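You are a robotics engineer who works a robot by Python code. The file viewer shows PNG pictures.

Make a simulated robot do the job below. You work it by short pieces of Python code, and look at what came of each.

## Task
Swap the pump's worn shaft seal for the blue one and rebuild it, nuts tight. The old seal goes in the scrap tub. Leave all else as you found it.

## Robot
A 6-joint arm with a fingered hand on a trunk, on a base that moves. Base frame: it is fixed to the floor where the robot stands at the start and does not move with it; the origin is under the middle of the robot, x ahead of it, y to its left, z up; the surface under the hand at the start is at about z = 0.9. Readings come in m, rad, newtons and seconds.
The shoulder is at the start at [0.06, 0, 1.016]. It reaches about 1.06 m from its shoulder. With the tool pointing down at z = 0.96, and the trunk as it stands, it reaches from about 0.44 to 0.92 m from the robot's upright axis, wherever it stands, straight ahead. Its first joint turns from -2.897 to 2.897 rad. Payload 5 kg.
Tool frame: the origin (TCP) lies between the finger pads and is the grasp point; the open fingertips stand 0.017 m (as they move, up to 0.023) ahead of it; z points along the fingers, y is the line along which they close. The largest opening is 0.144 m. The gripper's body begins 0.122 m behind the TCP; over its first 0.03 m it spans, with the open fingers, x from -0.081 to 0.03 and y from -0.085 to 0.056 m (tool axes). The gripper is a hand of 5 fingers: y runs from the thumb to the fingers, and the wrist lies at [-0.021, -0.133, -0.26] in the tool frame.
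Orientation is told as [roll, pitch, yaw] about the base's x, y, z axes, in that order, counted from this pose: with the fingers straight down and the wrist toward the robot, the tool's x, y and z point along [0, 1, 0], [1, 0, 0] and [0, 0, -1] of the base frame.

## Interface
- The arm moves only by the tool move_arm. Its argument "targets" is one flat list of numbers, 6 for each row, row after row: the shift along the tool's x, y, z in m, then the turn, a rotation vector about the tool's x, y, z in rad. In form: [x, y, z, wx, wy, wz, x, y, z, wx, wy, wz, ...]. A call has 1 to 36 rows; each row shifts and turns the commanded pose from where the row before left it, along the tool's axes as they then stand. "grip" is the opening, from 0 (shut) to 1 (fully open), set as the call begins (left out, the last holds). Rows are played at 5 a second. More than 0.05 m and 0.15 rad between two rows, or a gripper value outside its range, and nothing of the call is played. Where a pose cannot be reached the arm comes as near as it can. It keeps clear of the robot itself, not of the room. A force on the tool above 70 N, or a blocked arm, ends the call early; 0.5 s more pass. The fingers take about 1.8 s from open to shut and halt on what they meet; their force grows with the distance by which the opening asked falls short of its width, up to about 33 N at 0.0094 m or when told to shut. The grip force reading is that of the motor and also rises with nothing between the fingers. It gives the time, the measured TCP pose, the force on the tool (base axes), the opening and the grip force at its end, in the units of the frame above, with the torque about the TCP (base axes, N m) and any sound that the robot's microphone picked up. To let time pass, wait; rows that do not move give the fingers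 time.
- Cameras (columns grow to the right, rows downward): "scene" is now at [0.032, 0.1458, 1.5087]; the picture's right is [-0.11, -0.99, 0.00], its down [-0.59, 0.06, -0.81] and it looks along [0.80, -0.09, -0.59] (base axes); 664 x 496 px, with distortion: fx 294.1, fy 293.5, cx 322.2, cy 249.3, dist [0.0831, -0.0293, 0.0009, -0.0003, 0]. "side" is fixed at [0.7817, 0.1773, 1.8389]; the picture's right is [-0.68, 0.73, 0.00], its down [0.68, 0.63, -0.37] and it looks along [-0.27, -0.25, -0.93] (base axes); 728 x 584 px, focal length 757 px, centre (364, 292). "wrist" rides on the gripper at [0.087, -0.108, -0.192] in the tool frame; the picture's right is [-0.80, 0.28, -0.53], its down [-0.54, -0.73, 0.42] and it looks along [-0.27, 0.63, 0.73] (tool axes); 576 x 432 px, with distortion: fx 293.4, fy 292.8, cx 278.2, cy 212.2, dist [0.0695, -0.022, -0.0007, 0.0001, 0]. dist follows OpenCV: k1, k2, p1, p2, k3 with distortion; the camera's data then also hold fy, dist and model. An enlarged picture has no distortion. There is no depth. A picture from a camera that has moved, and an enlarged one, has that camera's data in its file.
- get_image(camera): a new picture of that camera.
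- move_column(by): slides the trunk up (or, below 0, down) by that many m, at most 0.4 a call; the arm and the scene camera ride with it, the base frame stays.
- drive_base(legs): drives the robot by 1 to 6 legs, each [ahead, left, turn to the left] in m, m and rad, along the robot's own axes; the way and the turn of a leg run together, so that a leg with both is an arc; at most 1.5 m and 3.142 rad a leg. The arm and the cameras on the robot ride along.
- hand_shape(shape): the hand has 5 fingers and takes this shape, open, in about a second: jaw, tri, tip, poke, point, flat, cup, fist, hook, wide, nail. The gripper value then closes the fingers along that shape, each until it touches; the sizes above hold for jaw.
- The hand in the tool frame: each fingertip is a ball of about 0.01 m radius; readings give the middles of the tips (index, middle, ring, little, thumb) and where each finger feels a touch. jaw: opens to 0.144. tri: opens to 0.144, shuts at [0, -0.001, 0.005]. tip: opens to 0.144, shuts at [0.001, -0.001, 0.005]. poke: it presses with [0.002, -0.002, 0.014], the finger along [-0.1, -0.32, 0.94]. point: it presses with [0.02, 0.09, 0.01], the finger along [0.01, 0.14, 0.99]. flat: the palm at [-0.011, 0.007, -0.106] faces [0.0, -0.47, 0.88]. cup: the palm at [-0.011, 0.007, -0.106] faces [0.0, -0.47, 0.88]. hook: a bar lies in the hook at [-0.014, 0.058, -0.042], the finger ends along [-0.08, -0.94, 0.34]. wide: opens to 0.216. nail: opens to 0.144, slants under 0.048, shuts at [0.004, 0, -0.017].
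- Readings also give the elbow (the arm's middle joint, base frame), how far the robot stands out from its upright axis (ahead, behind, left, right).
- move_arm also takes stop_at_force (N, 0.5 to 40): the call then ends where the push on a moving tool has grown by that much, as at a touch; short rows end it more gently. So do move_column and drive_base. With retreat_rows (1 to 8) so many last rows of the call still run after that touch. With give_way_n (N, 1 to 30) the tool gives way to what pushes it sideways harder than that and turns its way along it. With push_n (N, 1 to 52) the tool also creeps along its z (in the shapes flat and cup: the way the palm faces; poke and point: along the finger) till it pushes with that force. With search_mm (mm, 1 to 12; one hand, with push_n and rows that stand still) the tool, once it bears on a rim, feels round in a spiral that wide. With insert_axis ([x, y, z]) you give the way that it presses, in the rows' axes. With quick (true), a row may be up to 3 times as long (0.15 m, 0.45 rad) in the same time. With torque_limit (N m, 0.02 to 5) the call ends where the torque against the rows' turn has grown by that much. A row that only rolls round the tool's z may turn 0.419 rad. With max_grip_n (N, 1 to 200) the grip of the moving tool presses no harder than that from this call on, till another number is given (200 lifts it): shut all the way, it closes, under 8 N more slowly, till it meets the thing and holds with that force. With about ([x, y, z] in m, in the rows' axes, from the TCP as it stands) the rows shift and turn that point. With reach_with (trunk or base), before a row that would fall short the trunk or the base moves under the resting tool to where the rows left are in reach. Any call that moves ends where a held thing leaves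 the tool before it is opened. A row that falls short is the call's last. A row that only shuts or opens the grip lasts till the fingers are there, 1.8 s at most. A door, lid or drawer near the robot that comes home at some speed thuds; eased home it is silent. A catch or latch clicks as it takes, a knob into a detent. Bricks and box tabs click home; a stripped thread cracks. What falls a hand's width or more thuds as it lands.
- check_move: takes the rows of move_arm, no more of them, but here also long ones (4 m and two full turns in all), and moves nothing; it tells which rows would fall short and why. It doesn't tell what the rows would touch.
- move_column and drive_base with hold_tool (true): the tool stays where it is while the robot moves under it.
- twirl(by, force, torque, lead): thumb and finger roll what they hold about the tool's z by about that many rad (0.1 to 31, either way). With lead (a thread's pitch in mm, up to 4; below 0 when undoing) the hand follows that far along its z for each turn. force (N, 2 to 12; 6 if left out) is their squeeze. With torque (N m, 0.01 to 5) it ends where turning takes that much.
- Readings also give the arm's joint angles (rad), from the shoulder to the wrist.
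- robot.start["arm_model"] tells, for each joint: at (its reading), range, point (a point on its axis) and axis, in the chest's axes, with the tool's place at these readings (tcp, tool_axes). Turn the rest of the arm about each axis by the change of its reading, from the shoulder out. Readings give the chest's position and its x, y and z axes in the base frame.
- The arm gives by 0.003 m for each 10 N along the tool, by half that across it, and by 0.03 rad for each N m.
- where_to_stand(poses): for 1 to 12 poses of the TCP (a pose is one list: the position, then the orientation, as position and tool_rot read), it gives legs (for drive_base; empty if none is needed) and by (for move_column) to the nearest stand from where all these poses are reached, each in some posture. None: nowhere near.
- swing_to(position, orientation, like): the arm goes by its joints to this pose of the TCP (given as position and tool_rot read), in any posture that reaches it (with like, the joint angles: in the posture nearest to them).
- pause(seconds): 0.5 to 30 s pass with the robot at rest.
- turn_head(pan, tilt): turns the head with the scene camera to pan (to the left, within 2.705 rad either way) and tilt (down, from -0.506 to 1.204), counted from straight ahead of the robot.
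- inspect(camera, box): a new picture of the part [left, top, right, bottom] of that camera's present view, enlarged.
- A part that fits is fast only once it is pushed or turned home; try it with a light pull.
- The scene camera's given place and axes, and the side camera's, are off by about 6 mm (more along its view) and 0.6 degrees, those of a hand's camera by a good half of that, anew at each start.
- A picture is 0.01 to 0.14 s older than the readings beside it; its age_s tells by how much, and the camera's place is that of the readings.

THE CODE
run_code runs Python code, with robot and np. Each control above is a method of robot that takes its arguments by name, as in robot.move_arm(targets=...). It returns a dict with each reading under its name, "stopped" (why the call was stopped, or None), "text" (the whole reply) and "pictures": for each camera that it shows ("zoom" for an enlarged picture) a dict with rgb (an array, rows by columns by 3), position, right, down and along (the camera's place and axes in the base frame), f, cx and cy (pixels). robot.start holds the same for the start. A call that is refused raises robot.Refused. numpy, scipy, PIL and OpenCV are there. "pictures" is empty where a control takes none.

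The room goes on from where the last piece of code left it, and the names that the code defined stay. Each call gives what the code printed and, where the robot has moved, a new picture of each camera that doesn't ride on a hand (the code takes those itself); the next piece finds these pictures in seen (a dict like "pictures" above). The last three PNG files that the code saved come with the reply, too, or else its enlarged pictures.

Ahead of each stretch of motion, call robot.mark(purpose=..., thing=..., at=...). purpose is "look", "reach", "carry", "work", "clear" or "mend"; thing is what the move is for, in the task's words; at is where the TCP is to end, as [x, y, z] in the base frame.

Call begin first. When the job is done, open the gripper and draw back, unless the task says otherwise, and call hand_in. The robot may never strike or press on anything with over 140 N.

Request:
begin()

```text
The code runs in /workdir/runs/start0.
time: 0.0
position: [0.4811, -0.2014, 1.1695]
tool_rot: [0.001, 0.001, 0.001]
ft_force: [0.1, -0.8, 0.4]
ft_torque: [-0.02, 0.0, 0.0]
finger_gap: 0.144
grasp_force: 0.0
shape: jaw
fingertips: [[0.0087, 0.0812, 0.005], [-0.0157, 0.0815, 0.006], [-0.0385, 0.0832, 0.0003], [-0.0606, 0.0797, -0.0256], [0.0006, -0.0826, 0.0026]]
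joint angles: [0.658, -0.236, 0.0, 1.752, 0.049, 1.325, -1.115]
elbow: [0.0231, 0.0264, 1.366]
trunk travel left (down, up): [-0.425, 0.165]
robot x, y, heading: [0.003, 0.003, 0.001]
stands out: [0.589, 0.319, 0.319, 0.319]
chest position: [0.0009, -0.0002, 1.0154]
chest axes: [[1.0, 0.0, -0.0003], [0.0, 1.0, 0.0], [0.0003, 0.0, 1.0]]
head pan, tilt: [-0.108, 0.632]
at 0 s; pictures: scene, side
```

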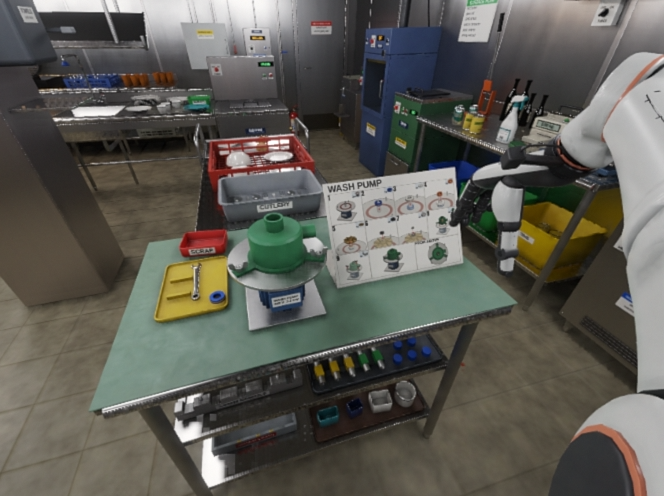

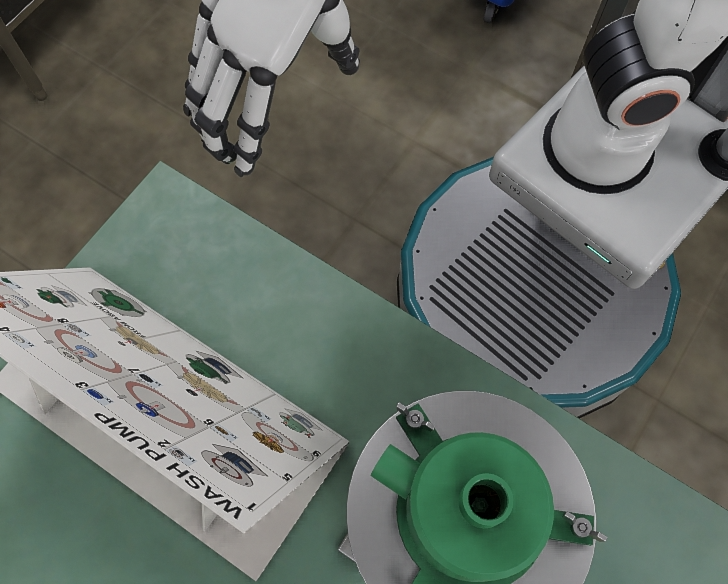

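```python
from PIL import Image
import numpy as np, cv2
print(robot.start.keys())
print(robot.start['arm_model'])
def save(p,name):
    Image.fromarray(p['rgb']).save(name)
def insp(cam,box,name):
    r=robot.inspect(camera=cam,box=box)
    p=r['pictures']['zoom']; save(p,name); return p
p1=insp('scene',[318,160,470,295],'card.png')
p2=insp('scene',[215,200,345,335],'pump.png')
p3=insp('scene',[145,220,255,330],'tray.png')
print({k:v for k,v in p1.items() if k!='rgb'},p1['rgb'].shape)
```

```text
dict_keys(['stopped', 'text', 'time', 'position', 'tool_rot', 'ft_force', 'ft_torque', 'finger_gap', 'grasp_force', 'shape', 'fingertips', 'joint angles', 'elbow', 'trunk travel left (down, up)', 'robot x, y, heading', 'stands out', 'chest position', 'chest axes', 'head pan, tilt', 'pictures', 'arm_model'])
{'at': [0.65799, -0.23544, 0.0, 1.75231, 0.04835, 1.3254, -1.11614], 'range': [[-2.86234, 2.86234], [-1.46608, 2.05949], [0.0, 0.0], [0.03491, 2.56563], [-2.86234, 2.86234], [-2.86234, 2.86234], [-3.00197, 3.00197]], 'point': [[0.0597, 0.0, -0.1714], [0.0597, 0.0, 0.0003], [0.04, 0.0152, 0.1034], [0.0244, 0.0272, 0.3533], [0.1264, -0.0516, 0.3996], [0.3468, -0.222, 0.4147], [0.3889, -0.222, 0.3588]], 'axis': [[0.0003, 0.0, -1.0], [0.6116, 0.7912, 0.0002], [0.0, 0.0, 0.0], [0.6116, 0.7912, 0.0002], [0.79, -0.6107, 0.0542], [0.9223, 0.3802, 0.069], [0.6021, 0.0, -0.7984]], 'slides': [False, False, False, False, False, False, False], 'tcp': [0.4802, -0.2007, 0.1545], 'tool_axes': [[0.0001, 1.0, 0.0], [1.0, -0.0001, 0.0003], [0.0003, 0.0, -1.0]]}
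{'position': array([0.032 , 0.1458, 1.5087]), 'right': array([-0.108 , -0.9941,  0.    ]), 'down': array([-0.5871,  0.0638, -0.807 ]), 'along': array([ 0.8022, -0.0872, -0.5906]), 'f': 1088.1, 'cx': 71.2, 'cy': 328.9, 'age_s': 0.117} (498, 664, 3)
at 0 s; pictures: card.png, pump.png, tray.png
```

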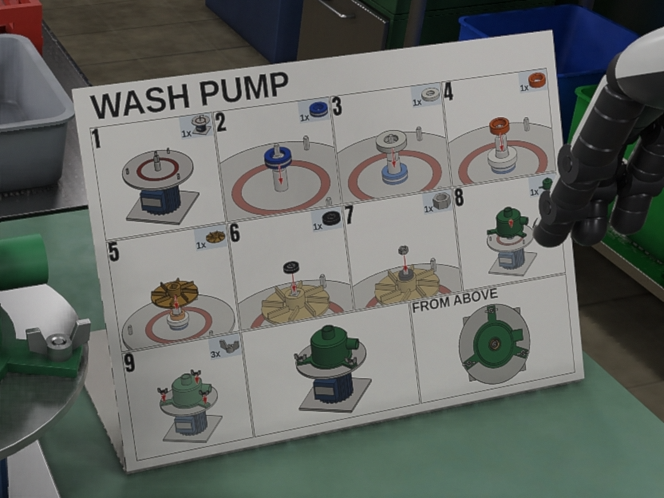

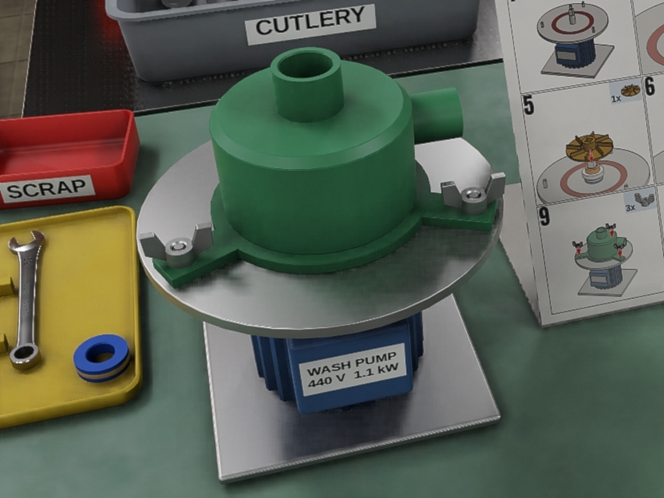

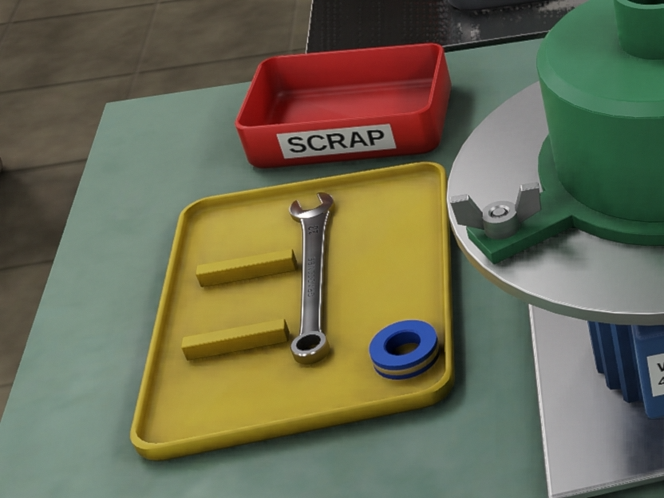

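```python
p=insp('scene',[322,176,400,235],'c1.png')
p=insp('scene',[385,168,463,227],'c2.png')
p=insp('scene',[325,215,403,274],'c3.png')
```

```text
at 0 s; pictures: c1.png, c2.png, c3.png
```

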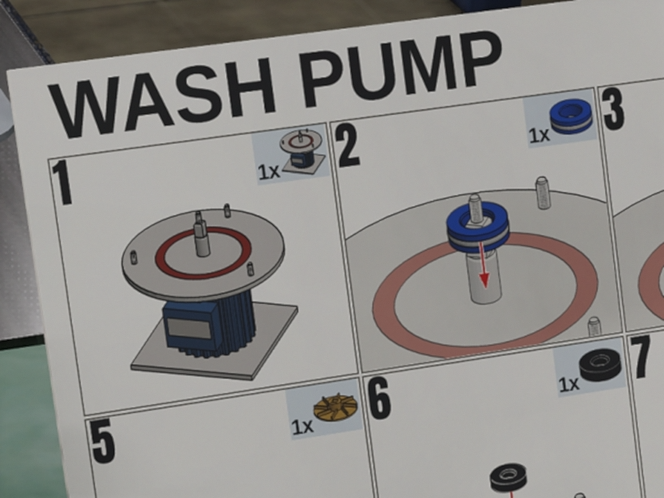

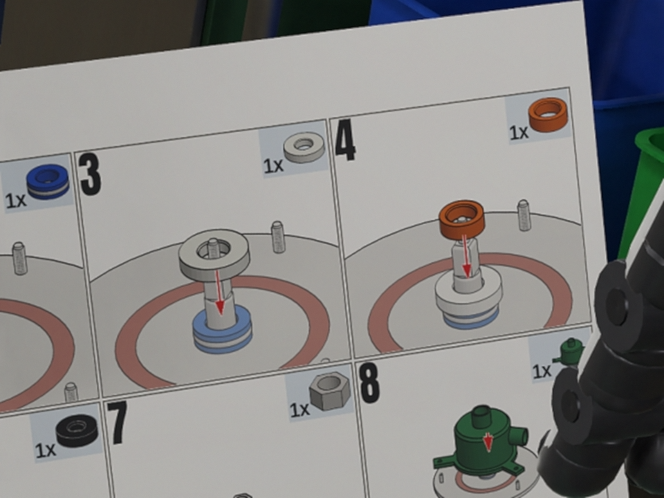

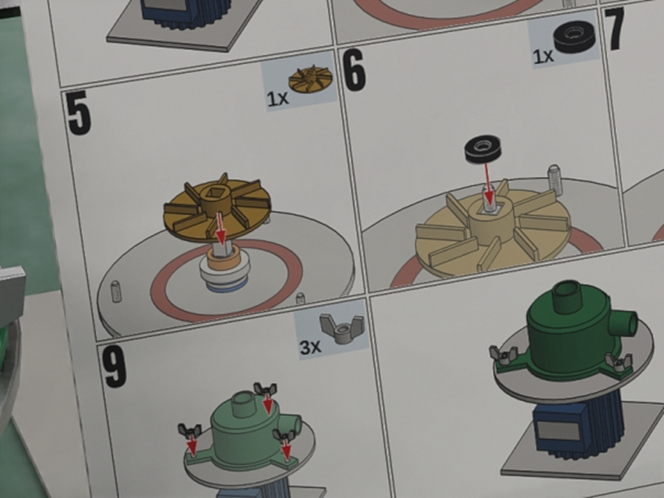

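```python
p=insp('scene',[388,210,466,269],'c4.png')
p=insp('side',[340,380,620,584],'s1.png')
p=insp('side',[0,250,360,560],'s2.png')
```

```text
at 0 s; pictures: c4.png, s1.png, s2.png
```

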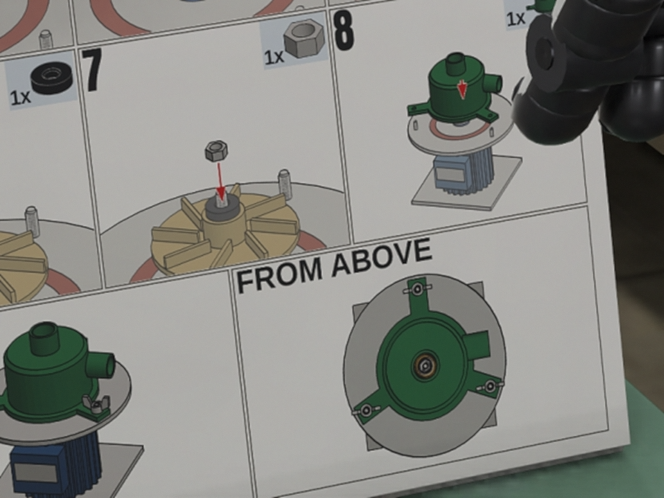

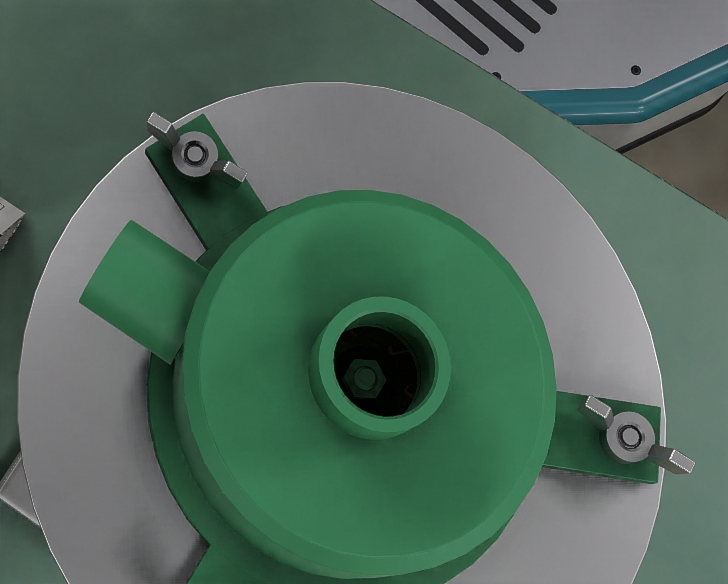

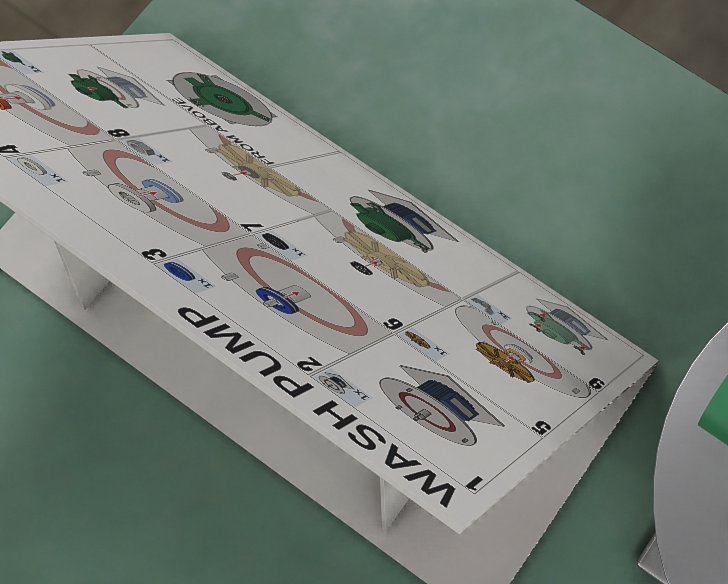

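```python
from scipy.spatial.transform import Rotation as Rot
def ray(p,u,v):
    f=p['f']; fy=p.get('fy',f)
    if p.get('dist') is not None:
        K=np.array([[f,0,p['cx']],[0,fy,p['cy']],[0,0,1.]])
        x,y=cv2.undistortPoints(np.array([[[u,v]]],float),K,np.array(p['dist'],float))[0,0]
    else:
        x,y=(u-p['cx'])/f,(v-p['cy'])/fy
    d=np.array(p['right'])*x+np.array(p['down'])*y+np.array(p['along'])
    return np.array(p['position'],float),d/np.linalg.norm(d)
def onz(p,u,v,z):
    o,d=ray(p,u,v); return o+d*(z-o[2])/d[2]
def tri(*obs):
    A=np.zeros((3,3));b=np.zeros(3);rs=[]
    for p,u,v in obs:
        o,d=ray(p,u,v);M=np.eye(3)-np.outer(d,d);A+=M;b+=M@o;rs.append((o,M))
    X=np.linalg.solve(A,b)
    return X,[round(float(np.linalg.norm(M@(X-o))),4) for o,M in rs]
def proj(p,X):
    X=np.array(X,float)-np.array(p['position'])
    c=np.array([X@np.array(p['right']),X@np.array(p['down']),X@np.array(p['along'])])
    f=p['f']; fy=p.get('fy',f)
    x,y=c[0]/c[2],c[1]/c[2]
    if p.get('dist') is not None:
        k1,k2,p1_,p2_,k3=p['dist']; r2=x*x+y*y; s=1+k1*r2+k2*r2*r2+k3*r2**3
        x,y=x*s+2*p1_*x*y+p2_*(r2+2*x*x), y*s+p1_*(r2+2*y*y)+2*p2_*x*y
    return np.array([p['cx']+f*x,p['cy']+fy*y])
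np.set_printoptions(precision=4,suppress=True,linewidth=150)
S0=robot.start['pictures']
print({k:v for k,v in S0['scene'].items() if k!='rgb'})
print({k:v for k,v in S0['side'].items() if k!='rgb'})
ps1=insp('side',[340,380,620,584],'s1.png')
print('wing R',tri((p2,474,194),(ps1,195,153)))
print('wing L',tri((p2,178,246),(ps1,631,436)))
print('tube top',tri((p2,306,65),(ps1,385,363)))
print('table corner',tri((S0['scene'],517,305),(S0['side'],160,162)))
print('card corner',tri((p1,127,473),(S0['side'],348,441)), tri((p1,584,379),(S0['side'],92,268)))
pw=insp('scene',[222,255,264,287],'w1.png')
pw2=insp('scene',[288,238,330,270],'w2.png')
```

```text
{'position': array([0.032 , 0.1458, 1.5087]), 'right': array([-0.108 , -0.9941,  0.    ]), 'down': array([-0.5871,  0.0638, -0.807 ]), 'along': array([ 0.8022, -0.0872, -0.5906]), 'f': 294.1, 'cx': 322.2, 'cy': 249.3, 'fy': 293.5, 'dist': array([ 0.0831, -0.0293,  0.0009, -0.0003,  0.    ]), 'model': 'radial', 'age_s': 0.117}
{'position': array([0.7817, 0.1773, 1.8389]), 'right': array([-0.6814,  0.7319,  0.    ]), 'down': array([ 0.6811,  0.6341, -0.3661]), 'along': array([-0.2679, -0.2494, -0.9306]), 'f': 757.1, 'cx': 364.0, 'cy': 292.0, 'age_s': 0.125}
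wing R (array([0.6247, 0.0965, 1.0626]), [0.0069, 0.0069])
wing L (array([0.5937, 0.2903, 1.0606]), [0.0054, 0.0054])
tube top (array([0.6536, 0.2008, 1.1544]), [0.0056, 0.0056])
table corner (array([ 0.557 , -0.444 ,  0.8854]), [0.0095, 0.0095])
card corner (array([0.6683, 0.0379, 0.8906]), [0.0069, 0.0069]) (array([ 0.7336, -0.3795,  0.8975]), [0.0101, 0.0101])
at 0 s; pictures: s1.png, w1.png, w2.png
```

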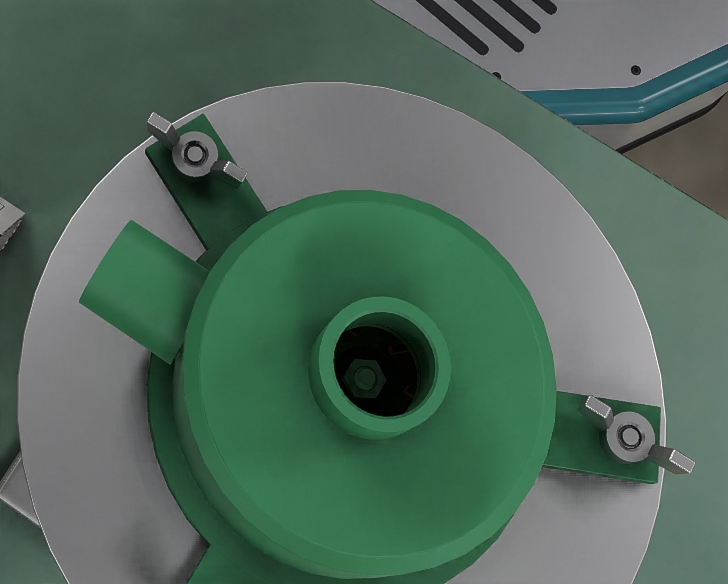

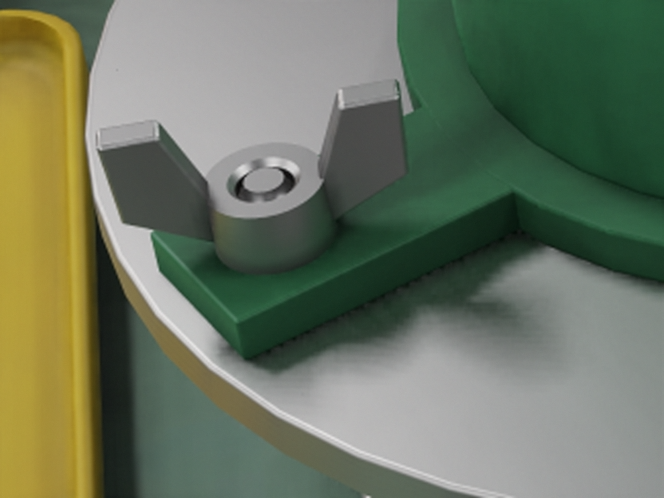

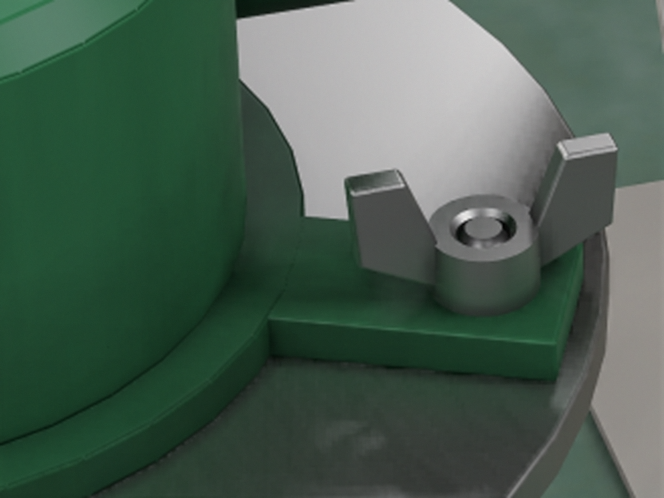

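```python
r=robot.get_image(camera='wrist'); W0=r['pictures']['wrist']; save(W0,'wr.png')
print({k:v for k,v in W0.items() if k!='rgb'})
print(r['text'])
ph1=insp('scene',[430,140,600,280],'h1.png')
ph2=insp('side',[160,0,400,190],'h2.png')
```

```text
{'position': array([ 0.3732, -0.1142,  1.363 ]), 'right': array([ 0.2843, -0.7966,  0.5336]), 'down': array([-0.7257, -0.5425, -0.4231]), 'along': array([ 0.6265, -0.2669, -0.7324]), 'f': 293.4, 'cx': 278.2, 'cy': 212.2, 'fy': 292.8, 'dist': array([ 0.0695, -0.022 , -0.0007,  0.0001,  0.    ]), 'model': 'radial', 'age_s': 0.109}
taken
at 0 s; pictures: wr.png, h1.png, h2.png
```

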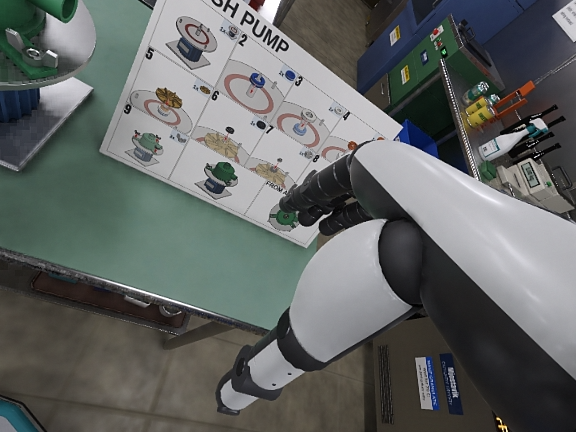

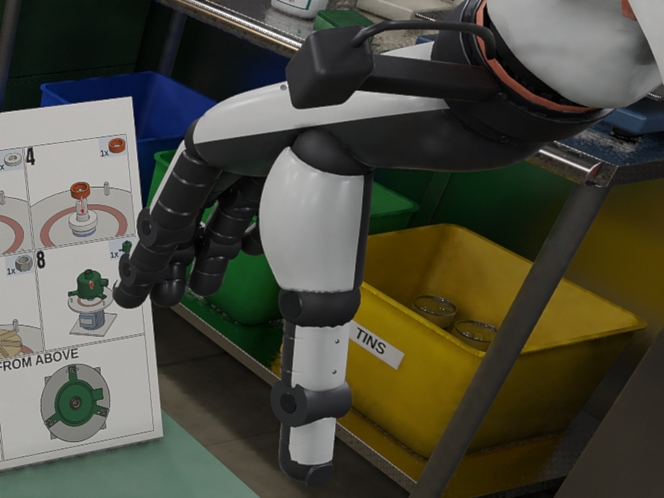

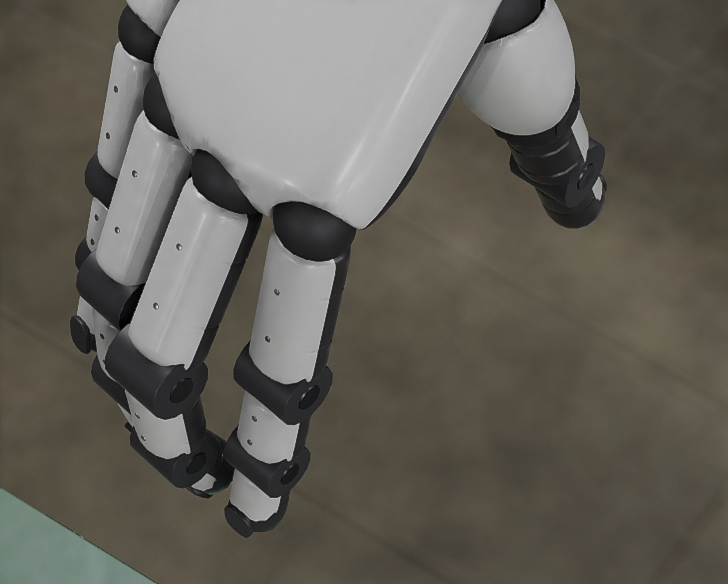

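```python
R0=np.array([[0,1,0],[1,0,0],[0,0,-1.]]).T
def Rof(rpy): return Rot.from_euler('xyz',rpy).as_matrix()@R0
def rpy_of(R): return Rot.from_matrix(R@R0.T).as_euler('xyz')
st=robot.start
def tips_base(s):
    return np.array(s['position'])+np.array(s['fingertips'])@Rof(s['tool_rot']).T
def draw(p,pts,name,r=None,col=(255,0,0)):
    im=p['rgb'].copy()
    for X in pts:
        u=proj(p,X); d=(np.array(X)-p['position'])@p['along']
        cv2.circle(im,(int(u[0]*16),int(u[1]*16)),16*2,col,-1,cv2.LINE_AA,4)
        if r: cv2.circle(im,(int(u[0]*16),int(u[1]*16)),int(16*r*p['f']/d),col,1,cv2.LINE_AA,4)
    Image.fromarray(im).save(name)
T=tips_base(st)
draw(ph1,T,'h1.png',0.01); draw(ph2,T,'h2.png',0.01)
pt=insp('scene',[158,252,232,308],'tray2.png')
```

```text
at 0 s; pictures: h1.png, h2.png, tray2.png
```

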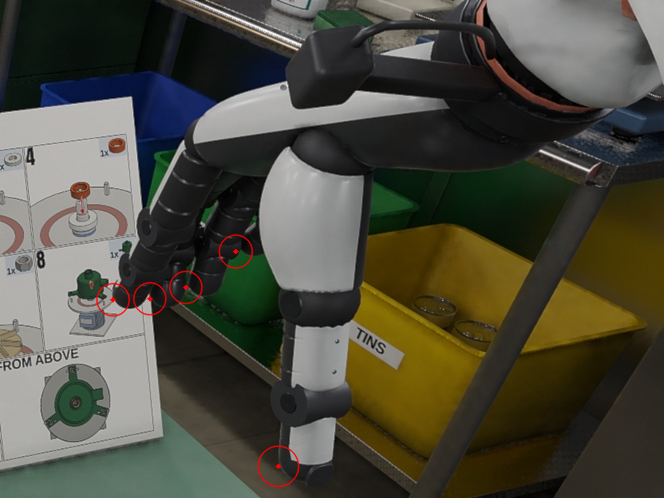

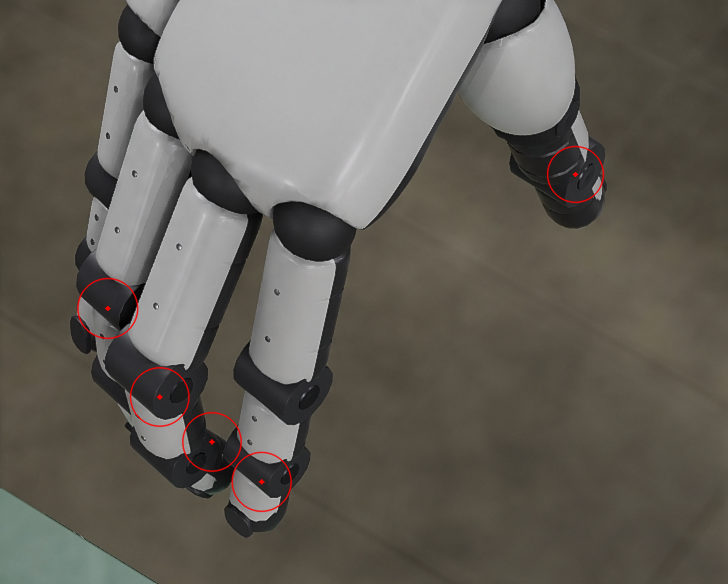

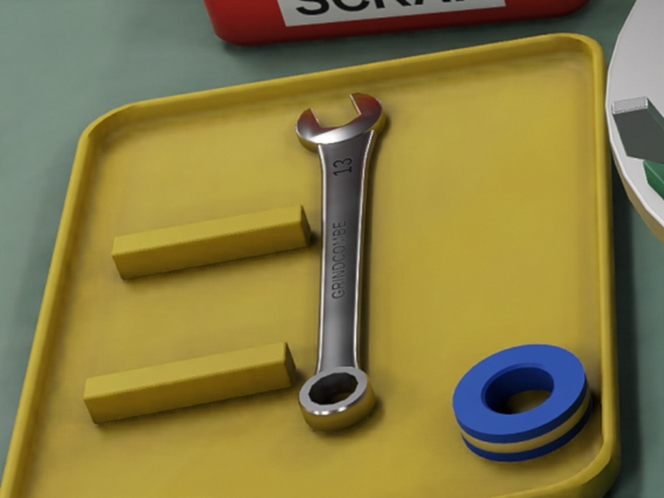

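```python
sc=S0['scene']
for n,(u,v) in dict(tabNL=(91,408),tabNR=(517,305),tabFL=(149,243),trayNL=(154,322),trayNR=(229,309),trayFL=(165,264),trayFR=(228,256),seal=(217,297),scrap=(204,245),baseNL=(248,331),baseNR=(327,313),cardL=(334,289),cardR=(463,263)).items():
    print(n,onz(sc,u,v,0.9))
print('ring',onz(pt,333,388,0.908),'open',onz(pt,335,112,0.906))
AM=st['arm_model']
q0=np.array(AM['at']);AX=np.array(AM['axis']);PT=np.array(AM['point']);RG=np.array(AM['range'])
tcp0=np.array(AM['tcp']);TA0=np.array(AM['tool_axes']).T
JI=[0,1,3,4,5,6]
def fk(q,chest,pts=False):
    R=np.eye(3);t=np.zeros(3);P=[];A=[]
    for i in JI:
        a=AX[i]/np.linalg.norm(AX[i]);P.append(R@PT[i]+t+chest);A.append(R@a)
        Ri=Rot.from_rotvec(a*(q[i]-q0[i])).as_matrix();ti=PT[i]-Ri@PT[i]
        t=R@ti+t;R=R@Ri
    p=R@tcp0+t+chest
    return (p,R@TA0,np.array(P),np.array(A)) if pts else (p,R@TA0)
def ik(p,R,q,chest,it=60):
    q=np.array(q,float)
    for k in range(it):
        pp,RR,P,A=fk(q,chest,True)
        e=np.r_[p-pp,0.3*Rot.from_matrix(R@RR.T).as_rotvec()]
        if np.linalg.norm(e)<1e-5: break
        J=np.vstack([np.cross(A,pp-P).T,0.3*A.T])
        dq=J.T@np.linalg.solve(J@J.T+1e-5*np.eye(6),e)
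        m=np.abs(dq).max()
        if m>0.2: dq*=0.2/m
        q[JI]+=dq; q=np.clip(q,RG[:,0],RG[:,1])
    return q,np.linalg.norm(e),np.linalg.svd(J if k else np.eye(6))[1][-1]
chest=np.array(st['chest position'])
def yawscan(p,chest):
    qq,e,s=ik(np.array(p),Rof([0,0,0]),q0,chest,200)
    out={}
    for sg in (1,-1):
        q=qq.copy()
        for a in range(0,200,5):
            q,e,s=ik(np.array(p),Rof([0,0,np.radians(sg*a)]),q,chest)
            if e>1e-3: break
            out[sg*a]=(q.copy(),s)
    return out
for n,p in dict(R=(0.625,0.097,1.06),L=(0.594,0.29,1.06),F=(0.777,0.22,1.06),C=(0.665,0.2,1.1),tray=(0.68,0.42,0.91)).items():
    o=yawscan(p,chest);print(n,min(o),max(o))
    for a in sorted(o):
        if a%45==0: print('   ',a,o[a][0],round(o[a][1],3))
```

```text
tabNL [0.3837 0.5633 0.9   ]
tabNR [ 0.5469 -0.4426  0.9   ]
tabFL [0.9626 0.6582 0.9   ]
trayNL [0.5911 0.5192 0.9   ]
trayNR [0.6126 0.3375 0.9   ]
trayFL [0.834  0.5673 0.9   ]
trayFR [0.8551 0.3757 0.9   ]
seal [0.6628 0.3776 0.9   ]
scrap [0.9297 0.468  0.9   ]
baseNL [0.5321 0.2793 0.9   ]
baseNR [0.568  0.0745 0.9   ]
cardL [0.6573 0.0428 0.9   ]
cardR [ 0.7348 -0.39    0.9   ]
ring [0.6662 0.4346 0.908 ] open [0.8119 0.4672 0.906 ]
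R -120 120
    -90 [-0.4014  0.414   0.      1.2613 -1.3323  2.1351  1.22  ] 0.077
    -45 [-0.3698  0.1118  0.      1.6583 -1.0326  1.3749  0.9647] 0.109
    0 [-0.1743 -0.0291  0.      1.8175 -0.3781  0.8395  0.0396] 1.0
    45 [ 0.0251  0.1042  0.      1.6672  0.2478  1.1372 -1.3465] 0.111
    90 [ 0.0616  0.4039  0.      1.2756  0.0632  1.842  -2.2674] 0.095
L -90 135
    -90 [-0.6909  0.6957  0.      0.8295 -1.6642  2.6758  1.001 ] 0.032
    -45 [-0.7166  0.3275  0.      1.3822 -1.1715  1.7029  1.081 ] 0.092
    0 [-0.5917  0.0948  0.      1.6784 -0.7265  1.0089  0.5324] 1.0
    45 [-0.3788  0.114   0.      1.6555  0.0942  0.9286 -0.8189] 0.1
    90 [-0.2755  0.371   0.      1.3219  0.1844  1.5585 -1.8817] 0.097
    135 [-0.3171  0.757   0.      0.7285 -0.3578  2.4751 -2.8694] 0.043
F -55 70
    -45 [-0.4582  0.7589  0.      0.7253 -1.1471  1.7407  0.7197] 0.047
    0 [-0.3287  0.5014  0.      1.1332 -0.5338  1.0563  0.1387] 1.0
    45 [-0.1722  0.6173  0.      0.955   0.0664  1.2409 -1.0662] 0.069
C -90 115
    -90 [-0.5195  0.7893  0.      0.5739 -1.8696  2.8034  0.6299] 0.017
    -45 [-0.5138  0.3477  0.      1.2574 -1.1289  1.6531  0.8746] 0.086
    0 [-0.3629  0.1512  0.      1.5134 -0.5565  1.0322  0.1984] 1.0
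    45 [-0.1712  0.2373  0.      1.405   0.1097  1.1634 -1.075 ] 0.098
    90 [-0.1064  0.5666  0.      0.9364  0.0323  1.898  -2.0543] 0.07
tray -60 110
    -45 [-0.7748  0.9092  0.      0.835  -1.1768  1.713   1.1439] 0.056
    0 [-0.6872  0.6038  0.      1.3442 -0.8208  0.8824  0.8   ] 1.0
    45 [-0.5221  0.5875  0.      1.3699  0.1208  0.6674 -0.6311] 0.08
    90 [-0.4209  0.8563  0.      0.9262  0.2618  1.359  -1.7422] 0.068
at 0 s; pictures: none, as the robot has not moved
```

```python
import pickle
PICS={'sc0':S0['scene'],'sd0':S0['side'],'w0':W0,'card0':p1,'pump0':p2,'tray0':p3,'tray0z':pt,'side0z':ps1,'wl0':pw,'wr0':pw2,'hsc0':ph1,'hsd0':ph2}
# a few more free views from the start, for calibration
for n,c,b in [('w0a','wrist',[0,0,240,180]),('w0b','wrist',[150,100,400,290]),('sd0a','side',[0,140,260,350]),('sd0b','side',[200,390,440,584]),('sc0a','scene',[410,230,530,320])]:
    PICS[n]=robot.inspect(camera=c,box=b)['pictures']['zoom']
robot.mark(purpose='look',thing='floor beside the robot',at=list(st['position']))
r=robot.turn_head(pan=1.0,tilt=1.1)
print(r['text'])
```

```text
time: 1.7
position: [0.481, -0.2013, 1.1695]
tool_rot: [0.001, 0.001, 0.001]
ft_force: [-0.5, -0.2, 0.4]
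ft_torque: [-0.02, 0.01, -0.02]
finger_gap: 0.144
grasp_force: 0.0
shape: jaw
fingertips: [[0.0087, 0.0812, 0.005], [-0.0157, 0.0815, 0.006], [-0.0385, 0.0832, 0.0003], [-0.0606, 0.0797, -0.0256], [0.0006, -0.0826, 0.0026]]
joint angles: [0.658, -0.236, 0.0, 1.752, 0.049, 1.325, -1.115]
elbow: [0.0231, 0.0264, 1.366]
trunk travel left (down, up): [-0.425, 0.165]
robot x, y, heading: [0.003, 0.003, 0.001]
stands out: [0.589, 0.319, 0.319, 0.319]
chest position: [0.0009, -0.0002, 1.0154]
chest axes: [[1.0, 0.0, -0.0003], [0.0, 1.0, 0.0], [0.0003, 0.0, 1.0]]
head pan, tilt: [1.0, 1.1]
at 2 s; pictures: scene, side, 020_zoom.png, 021_zoom.png, 022_zoom.png
```

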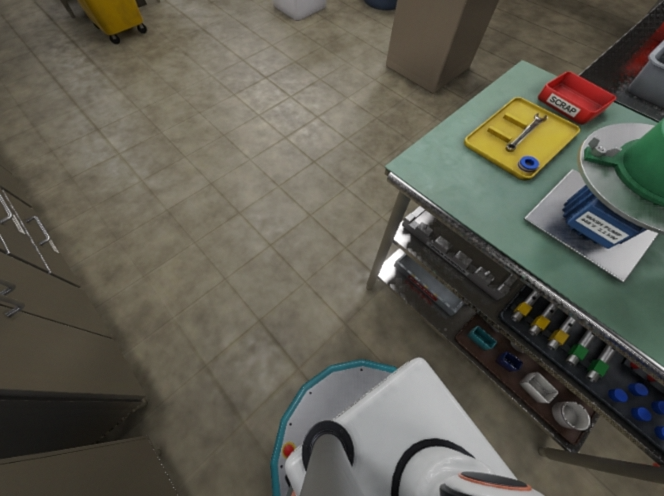

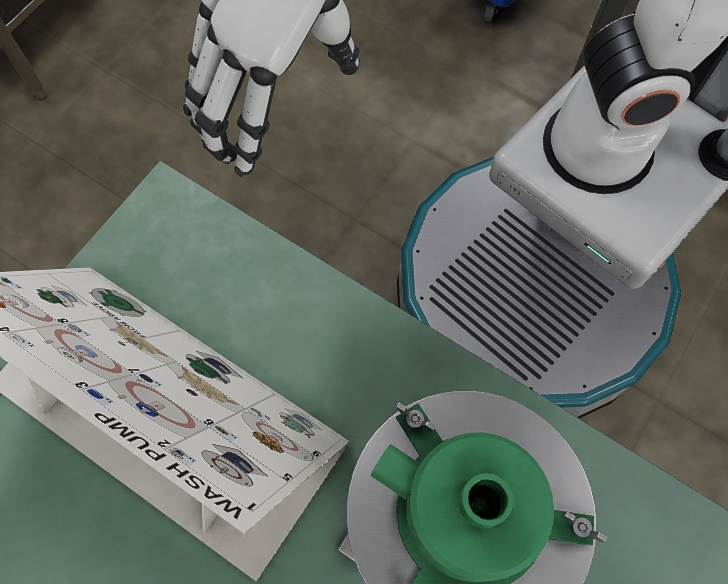

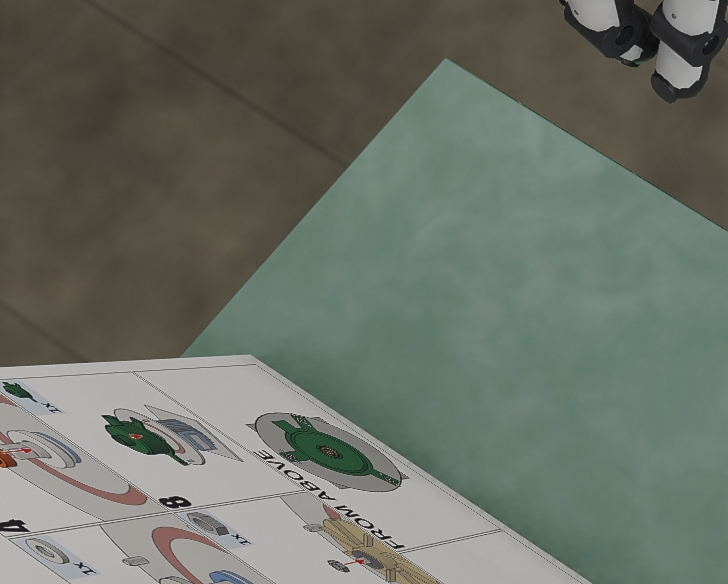

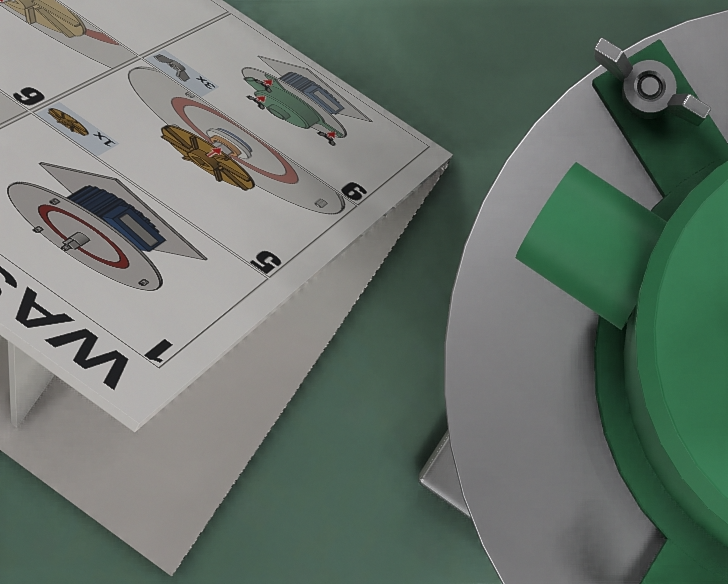

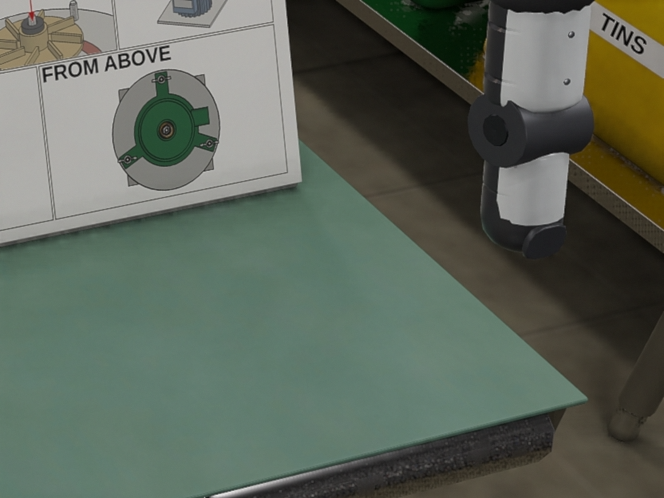

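```python
sc1=seen['scene'];PICS['sc1']=sc1
for uv in [(145,400),(80,287),(142,436),(175,495),(0,160),(370,290),(545,450)]:
    print(uv,onz(sc1,*uv,0))
PICS['sc1a']=robot.inspect(camera='scene',box=[455,50,664,210])['pictures']['zoom']
PICS['sc1b']=robot.inspect(camera='scene',box=[500,150,664,285])['pictures']['zoom']
```

```text
(145, 400) [-0.6576  0.6403  0.    ]
(80, 287) [-0.7688  1.3256  0.    ]
(142, 436) [-0.7055  0.5175  0.    ]
(175, 495) [-0.6565  0.2614  0.    ]
(0, 160) [-0.9691  2.4547  0.    ]
(370, 290) [0.4615 0.5061 0.    ]
(545, 450) [ 0.6441 -0.4003  0.    ]
at 2 s; pictures: 025_zoom.png, 026_zoom.png
```

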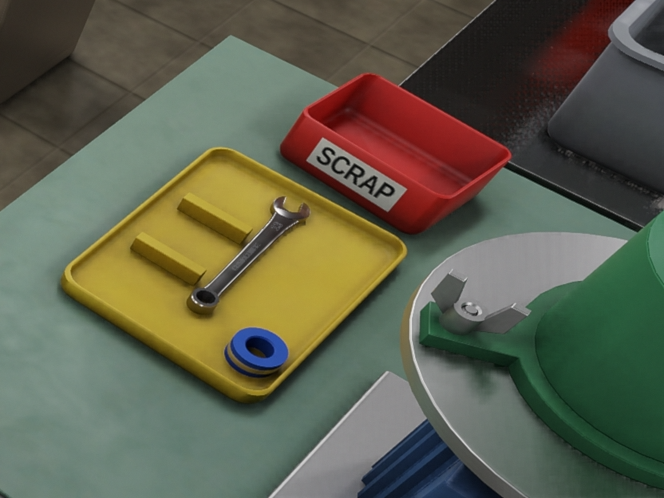

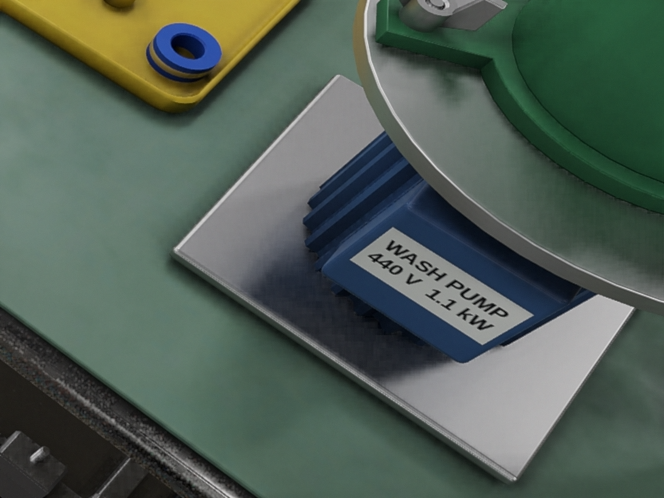

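```python
LOG=[]
def keep(r):
    global st
    st=r; LOG.append({k:v for k,v in r.items() if k!='pictures'}); return r
def brief(r=None):
    r=r or st
    print('t',r['time'],'pos',np.array(r['position']),'rpy',np.round(np.degrees(r['tool_rot']),1),'F',r['ft_force'],'T',r['ft_torque'],'gap',r['finger_gap'],'gf',r['grasp_force'],'stop',r['stopped'])
robot.mark(purpose='reach',thing='wing nuts of the pump',at=[0.516,0.0,1.17])
keep(robot.turn_head(pan=-0.1,tilt=0.66))
keep(robot.drive_base(legs=[[0.035,0.2,0.0]]));brief()
keep(robot.hand_shape(shape='tip'));print(st['text'])
PICS['w1']=robot.get_image(camera='wrist')['pictures']['wrist'];save(PICS['w1'],'wr.png')
```

```text
t 5.2 pos [ 0.5153 -0.0008  1.1693] rpy [0.1 0.1 0.1] F [-0.5, -0.3, -0.7] T [-0.01, 0.02, 0.01] gap 0.144 gf 0.0 stop None
time: 6.1
position: [0.5157, 0.0003, 1.169]
tool_rot: [0.001, 0.001, 0.0]
ft_force: [-0.3, 0.1, 0.8]
ft_torque: [-0.03, 0.0, -0.02]
finger_gap: 0.1403
grasp_force: 0.0
shape: tip
fingertips: [[0.0003, 0.0757, 0.0045], [-0.0138, -0.004, -0.0612], [-0.0365, -0.0113, -0.0721], [-0.0516, -0.0133, -0.0787], [0.0006, -0.0826, 0.0026]]
joint angles: [0.658, -0.237, 0.0, 1.754, 0.047, 1.325, -1.114]
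elbow: [0.0596, 0.2274, 1.3695]
trunk travel left (down, up): [-0.425, 0.165]
robot x, y, heading: [0.0362, 0.2047, 0.004]
stands out: [0.57, 0.319, 0.319, 0.319]
chest position: [0.0346, 0.2008, 1.0158]
chest axes: [[1.0, 0.0, -0.0003], [0.0, 1.0, 0.0], [0.0003, 0.0, 1.0]]
head pan, tilt: [-0.099, 0.658]
at 6 s; pictures: scene, side, wr.png
```

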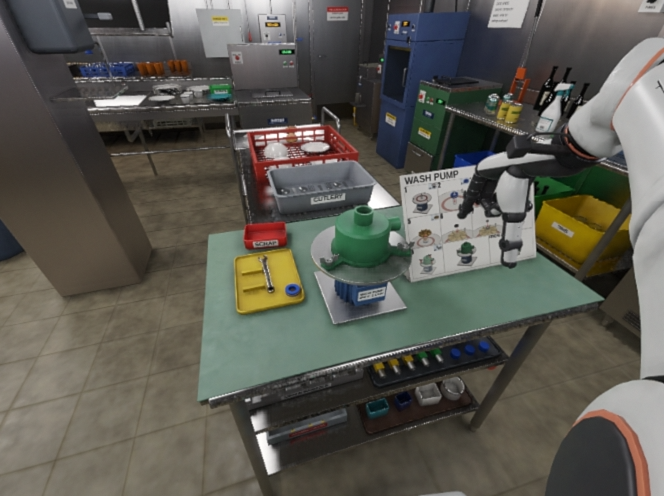

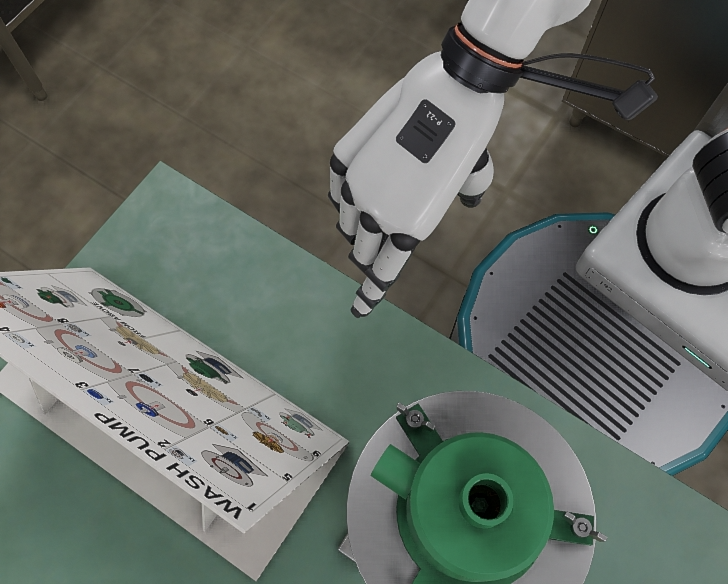

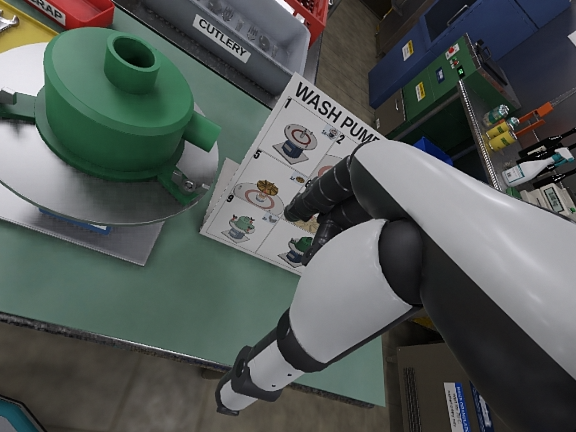

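```python
def Z(name,cam,box,show=None):
    p=robot.inspect(camera=cam,box=[int(round(b)) for b in box])['pictures']['zoom']
    p['cam']=cam;p['st']={k:v for k,v in st.items() if k not in('pictures','text')};PICS[name]=p
    if show: save(p,name+'.png')
    return p
def ZX(name,cam,X,w,show=True):
    g=robot.get_image(camera=cam)['pictures'][cam]
    H,W=g['rgb'].shape[:2];u=proj(cor(g,cam),X) if 'cor' in globals() else proj(g,X);h=w*H/W
    l=np.clip(u[0]-w/2,0,W-w);t=np.clip(u[1]-h/2,0,H-h)
    return Z(name,cam,[l,t,l+w,t+h],show)
PICS['sc2']=seen['scene'];PICS['sd2']=seen['side']
Z('w1a','wrist',[0,20,240,200]);Z('w1b','wrist',[190,70,430,280]);Z('sc2a','scene',[300,195,430,330]);Z('sc2b','scene',[395,160,545,290]);Z('sc2c','scene',[220,215,320,320])
for n in ['w1a','w1b','sc2a']: save(PICS[n],n+'.png')
```

```text
at 6 s; pictures: w1a.png, w1b.png, sc2a.png
```

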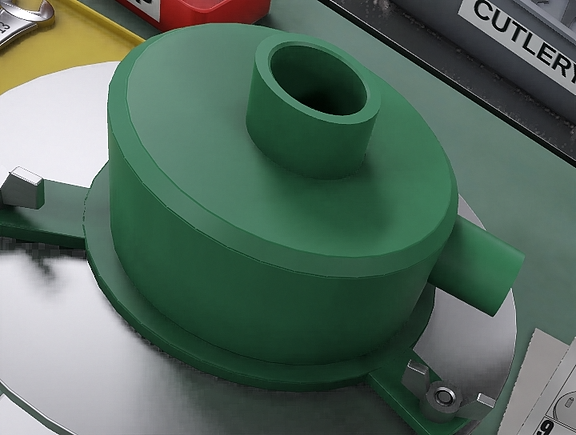

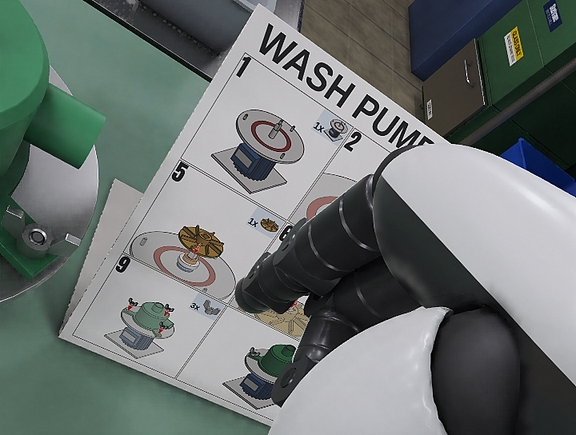

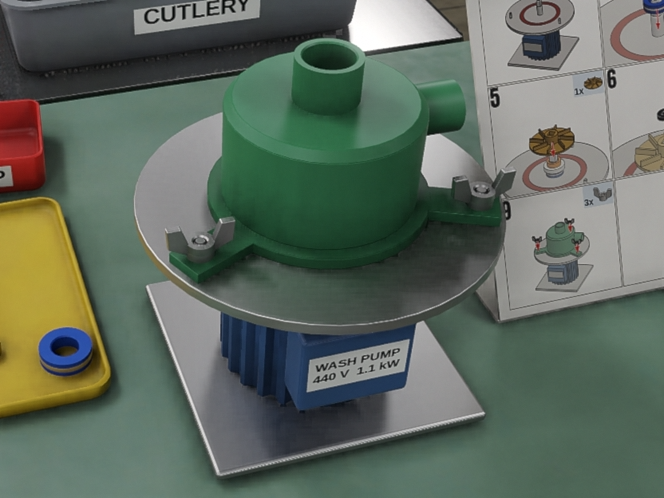

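```python
from scipy.optimize import least_squares
for n,p in PICS.items():
    if 'cam' not in p:
        p['cam']='side' if abs(p['position'][2]-1.8389)<1e-3 else ('scene' if p['position'][2]>1.45 else 'wrist')
CAL={c:np.zeros(6) for c in ('scene','side','wrist')}
def camR(p):
    M=np.array([p['right'],p['down'],p['along']],float).T
    U,_,V=np.linalg.svd(M);return U@V
def cor(p,cam=None,cal=None,ex=None):
    cam=cam or p['cam'];c=(cal or CAL)[cam];M=camR(p)
    if ex is not None: c=c+ex
    M2=M@Rot.from_rotvec(c[3:]).as_matrix()
    q=dict(p);q['position']=np.array(p['position'])+M@c[:3];q['right'],q['down'],q['along']=M2.T
    return q
def projN(p,X):
    X=np.atleast_2d(X)-p['position'];c=X@np.array([p['right'],p['down'],p['along']]).T
    x,y=c[:,0]/c[:,2],c[:,1]/c[:,2]
    if p.get('dist') is not None:
        k1,k2,a,b,k3=p['dist']; r2=x*x+y*y; s=1+k1*r2+k2*r2*r2+k3*r2**3
        x,y=x*s+2*a*x*y+b*(r2+2*x*x), y*s+a*(r2+2*y*y)+2*b*x*y
    return np.c_[p['cx']+p['f']*x,p['cy']+p.get('fy',p['f'])*y]
def rect(p,O,U,V,w,h,res):
    jj,ii=np.meshgrid(np.arange(w),np.arange(h))
    X=O+jj.reshape(-1,1)*res*U+ii.reshape(-1,1)*res*V
    uv=projN(p,X).astype(np.float32)
    return cv2.remap(p['rgb'],uv[:,0].reshape(h,w),uv[:,1].reshape(h,w),cv2.INTER_CUBIC)
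OBS={ # landmark: [(picture,u,v)]
 'studR':[('pump0',474,194),('side0z',195,153),('wr0',482,228),('w1a',443.5,397),('w1b',36.5,235.5),('sc2a',481,189),('sd0b',650,86.5)],
 'studL':[('pump0',178,246),('side0z',631,436),('wl0',263,180),('sc2a',200,240),('sc1a',470,309)],
 'tube':[('pump0',306,65),('side0z',385.5,362),('w1a',318,77),('sc2a',329,56)],
 'cardTL':[('card0',73,89),('sd0b',135,431),('w1b',259,3),('w0',None,None)],
 'cardBL':[('card0',127,471),('sd0b',452,156),('w1b',59,337),('sc2a',499,321),('pump0',543,324)],
 'cardBR':[('card0',584,378),('sd0a',252,354),('sc0a',301,183),('hsc0',162,436)],
 'tabNR':[('sd0a',446,58),('sc0a',588,400)],
 'baseNL':[('pump0',220,479),('sc2a',220,473),('sc1b',172,251)],
 'baseNR':[('pump0',500,417),('sc2a',485,413),('sc1b',516,481)],
}
OBS={k:[o for o in v if o[1] is not None] for k,v in OBS.items()}
LM={k:tri(*[(PICS[n],u,v) for n,u,v in o])[0] for k,o in OBS.items()}
for n in ['w0a','w0b','sc2b']: save(PICS[n],n+'.png')
```

```text
at 6 s; pictures: w0a.png, w0b.png, sc2b.png
```

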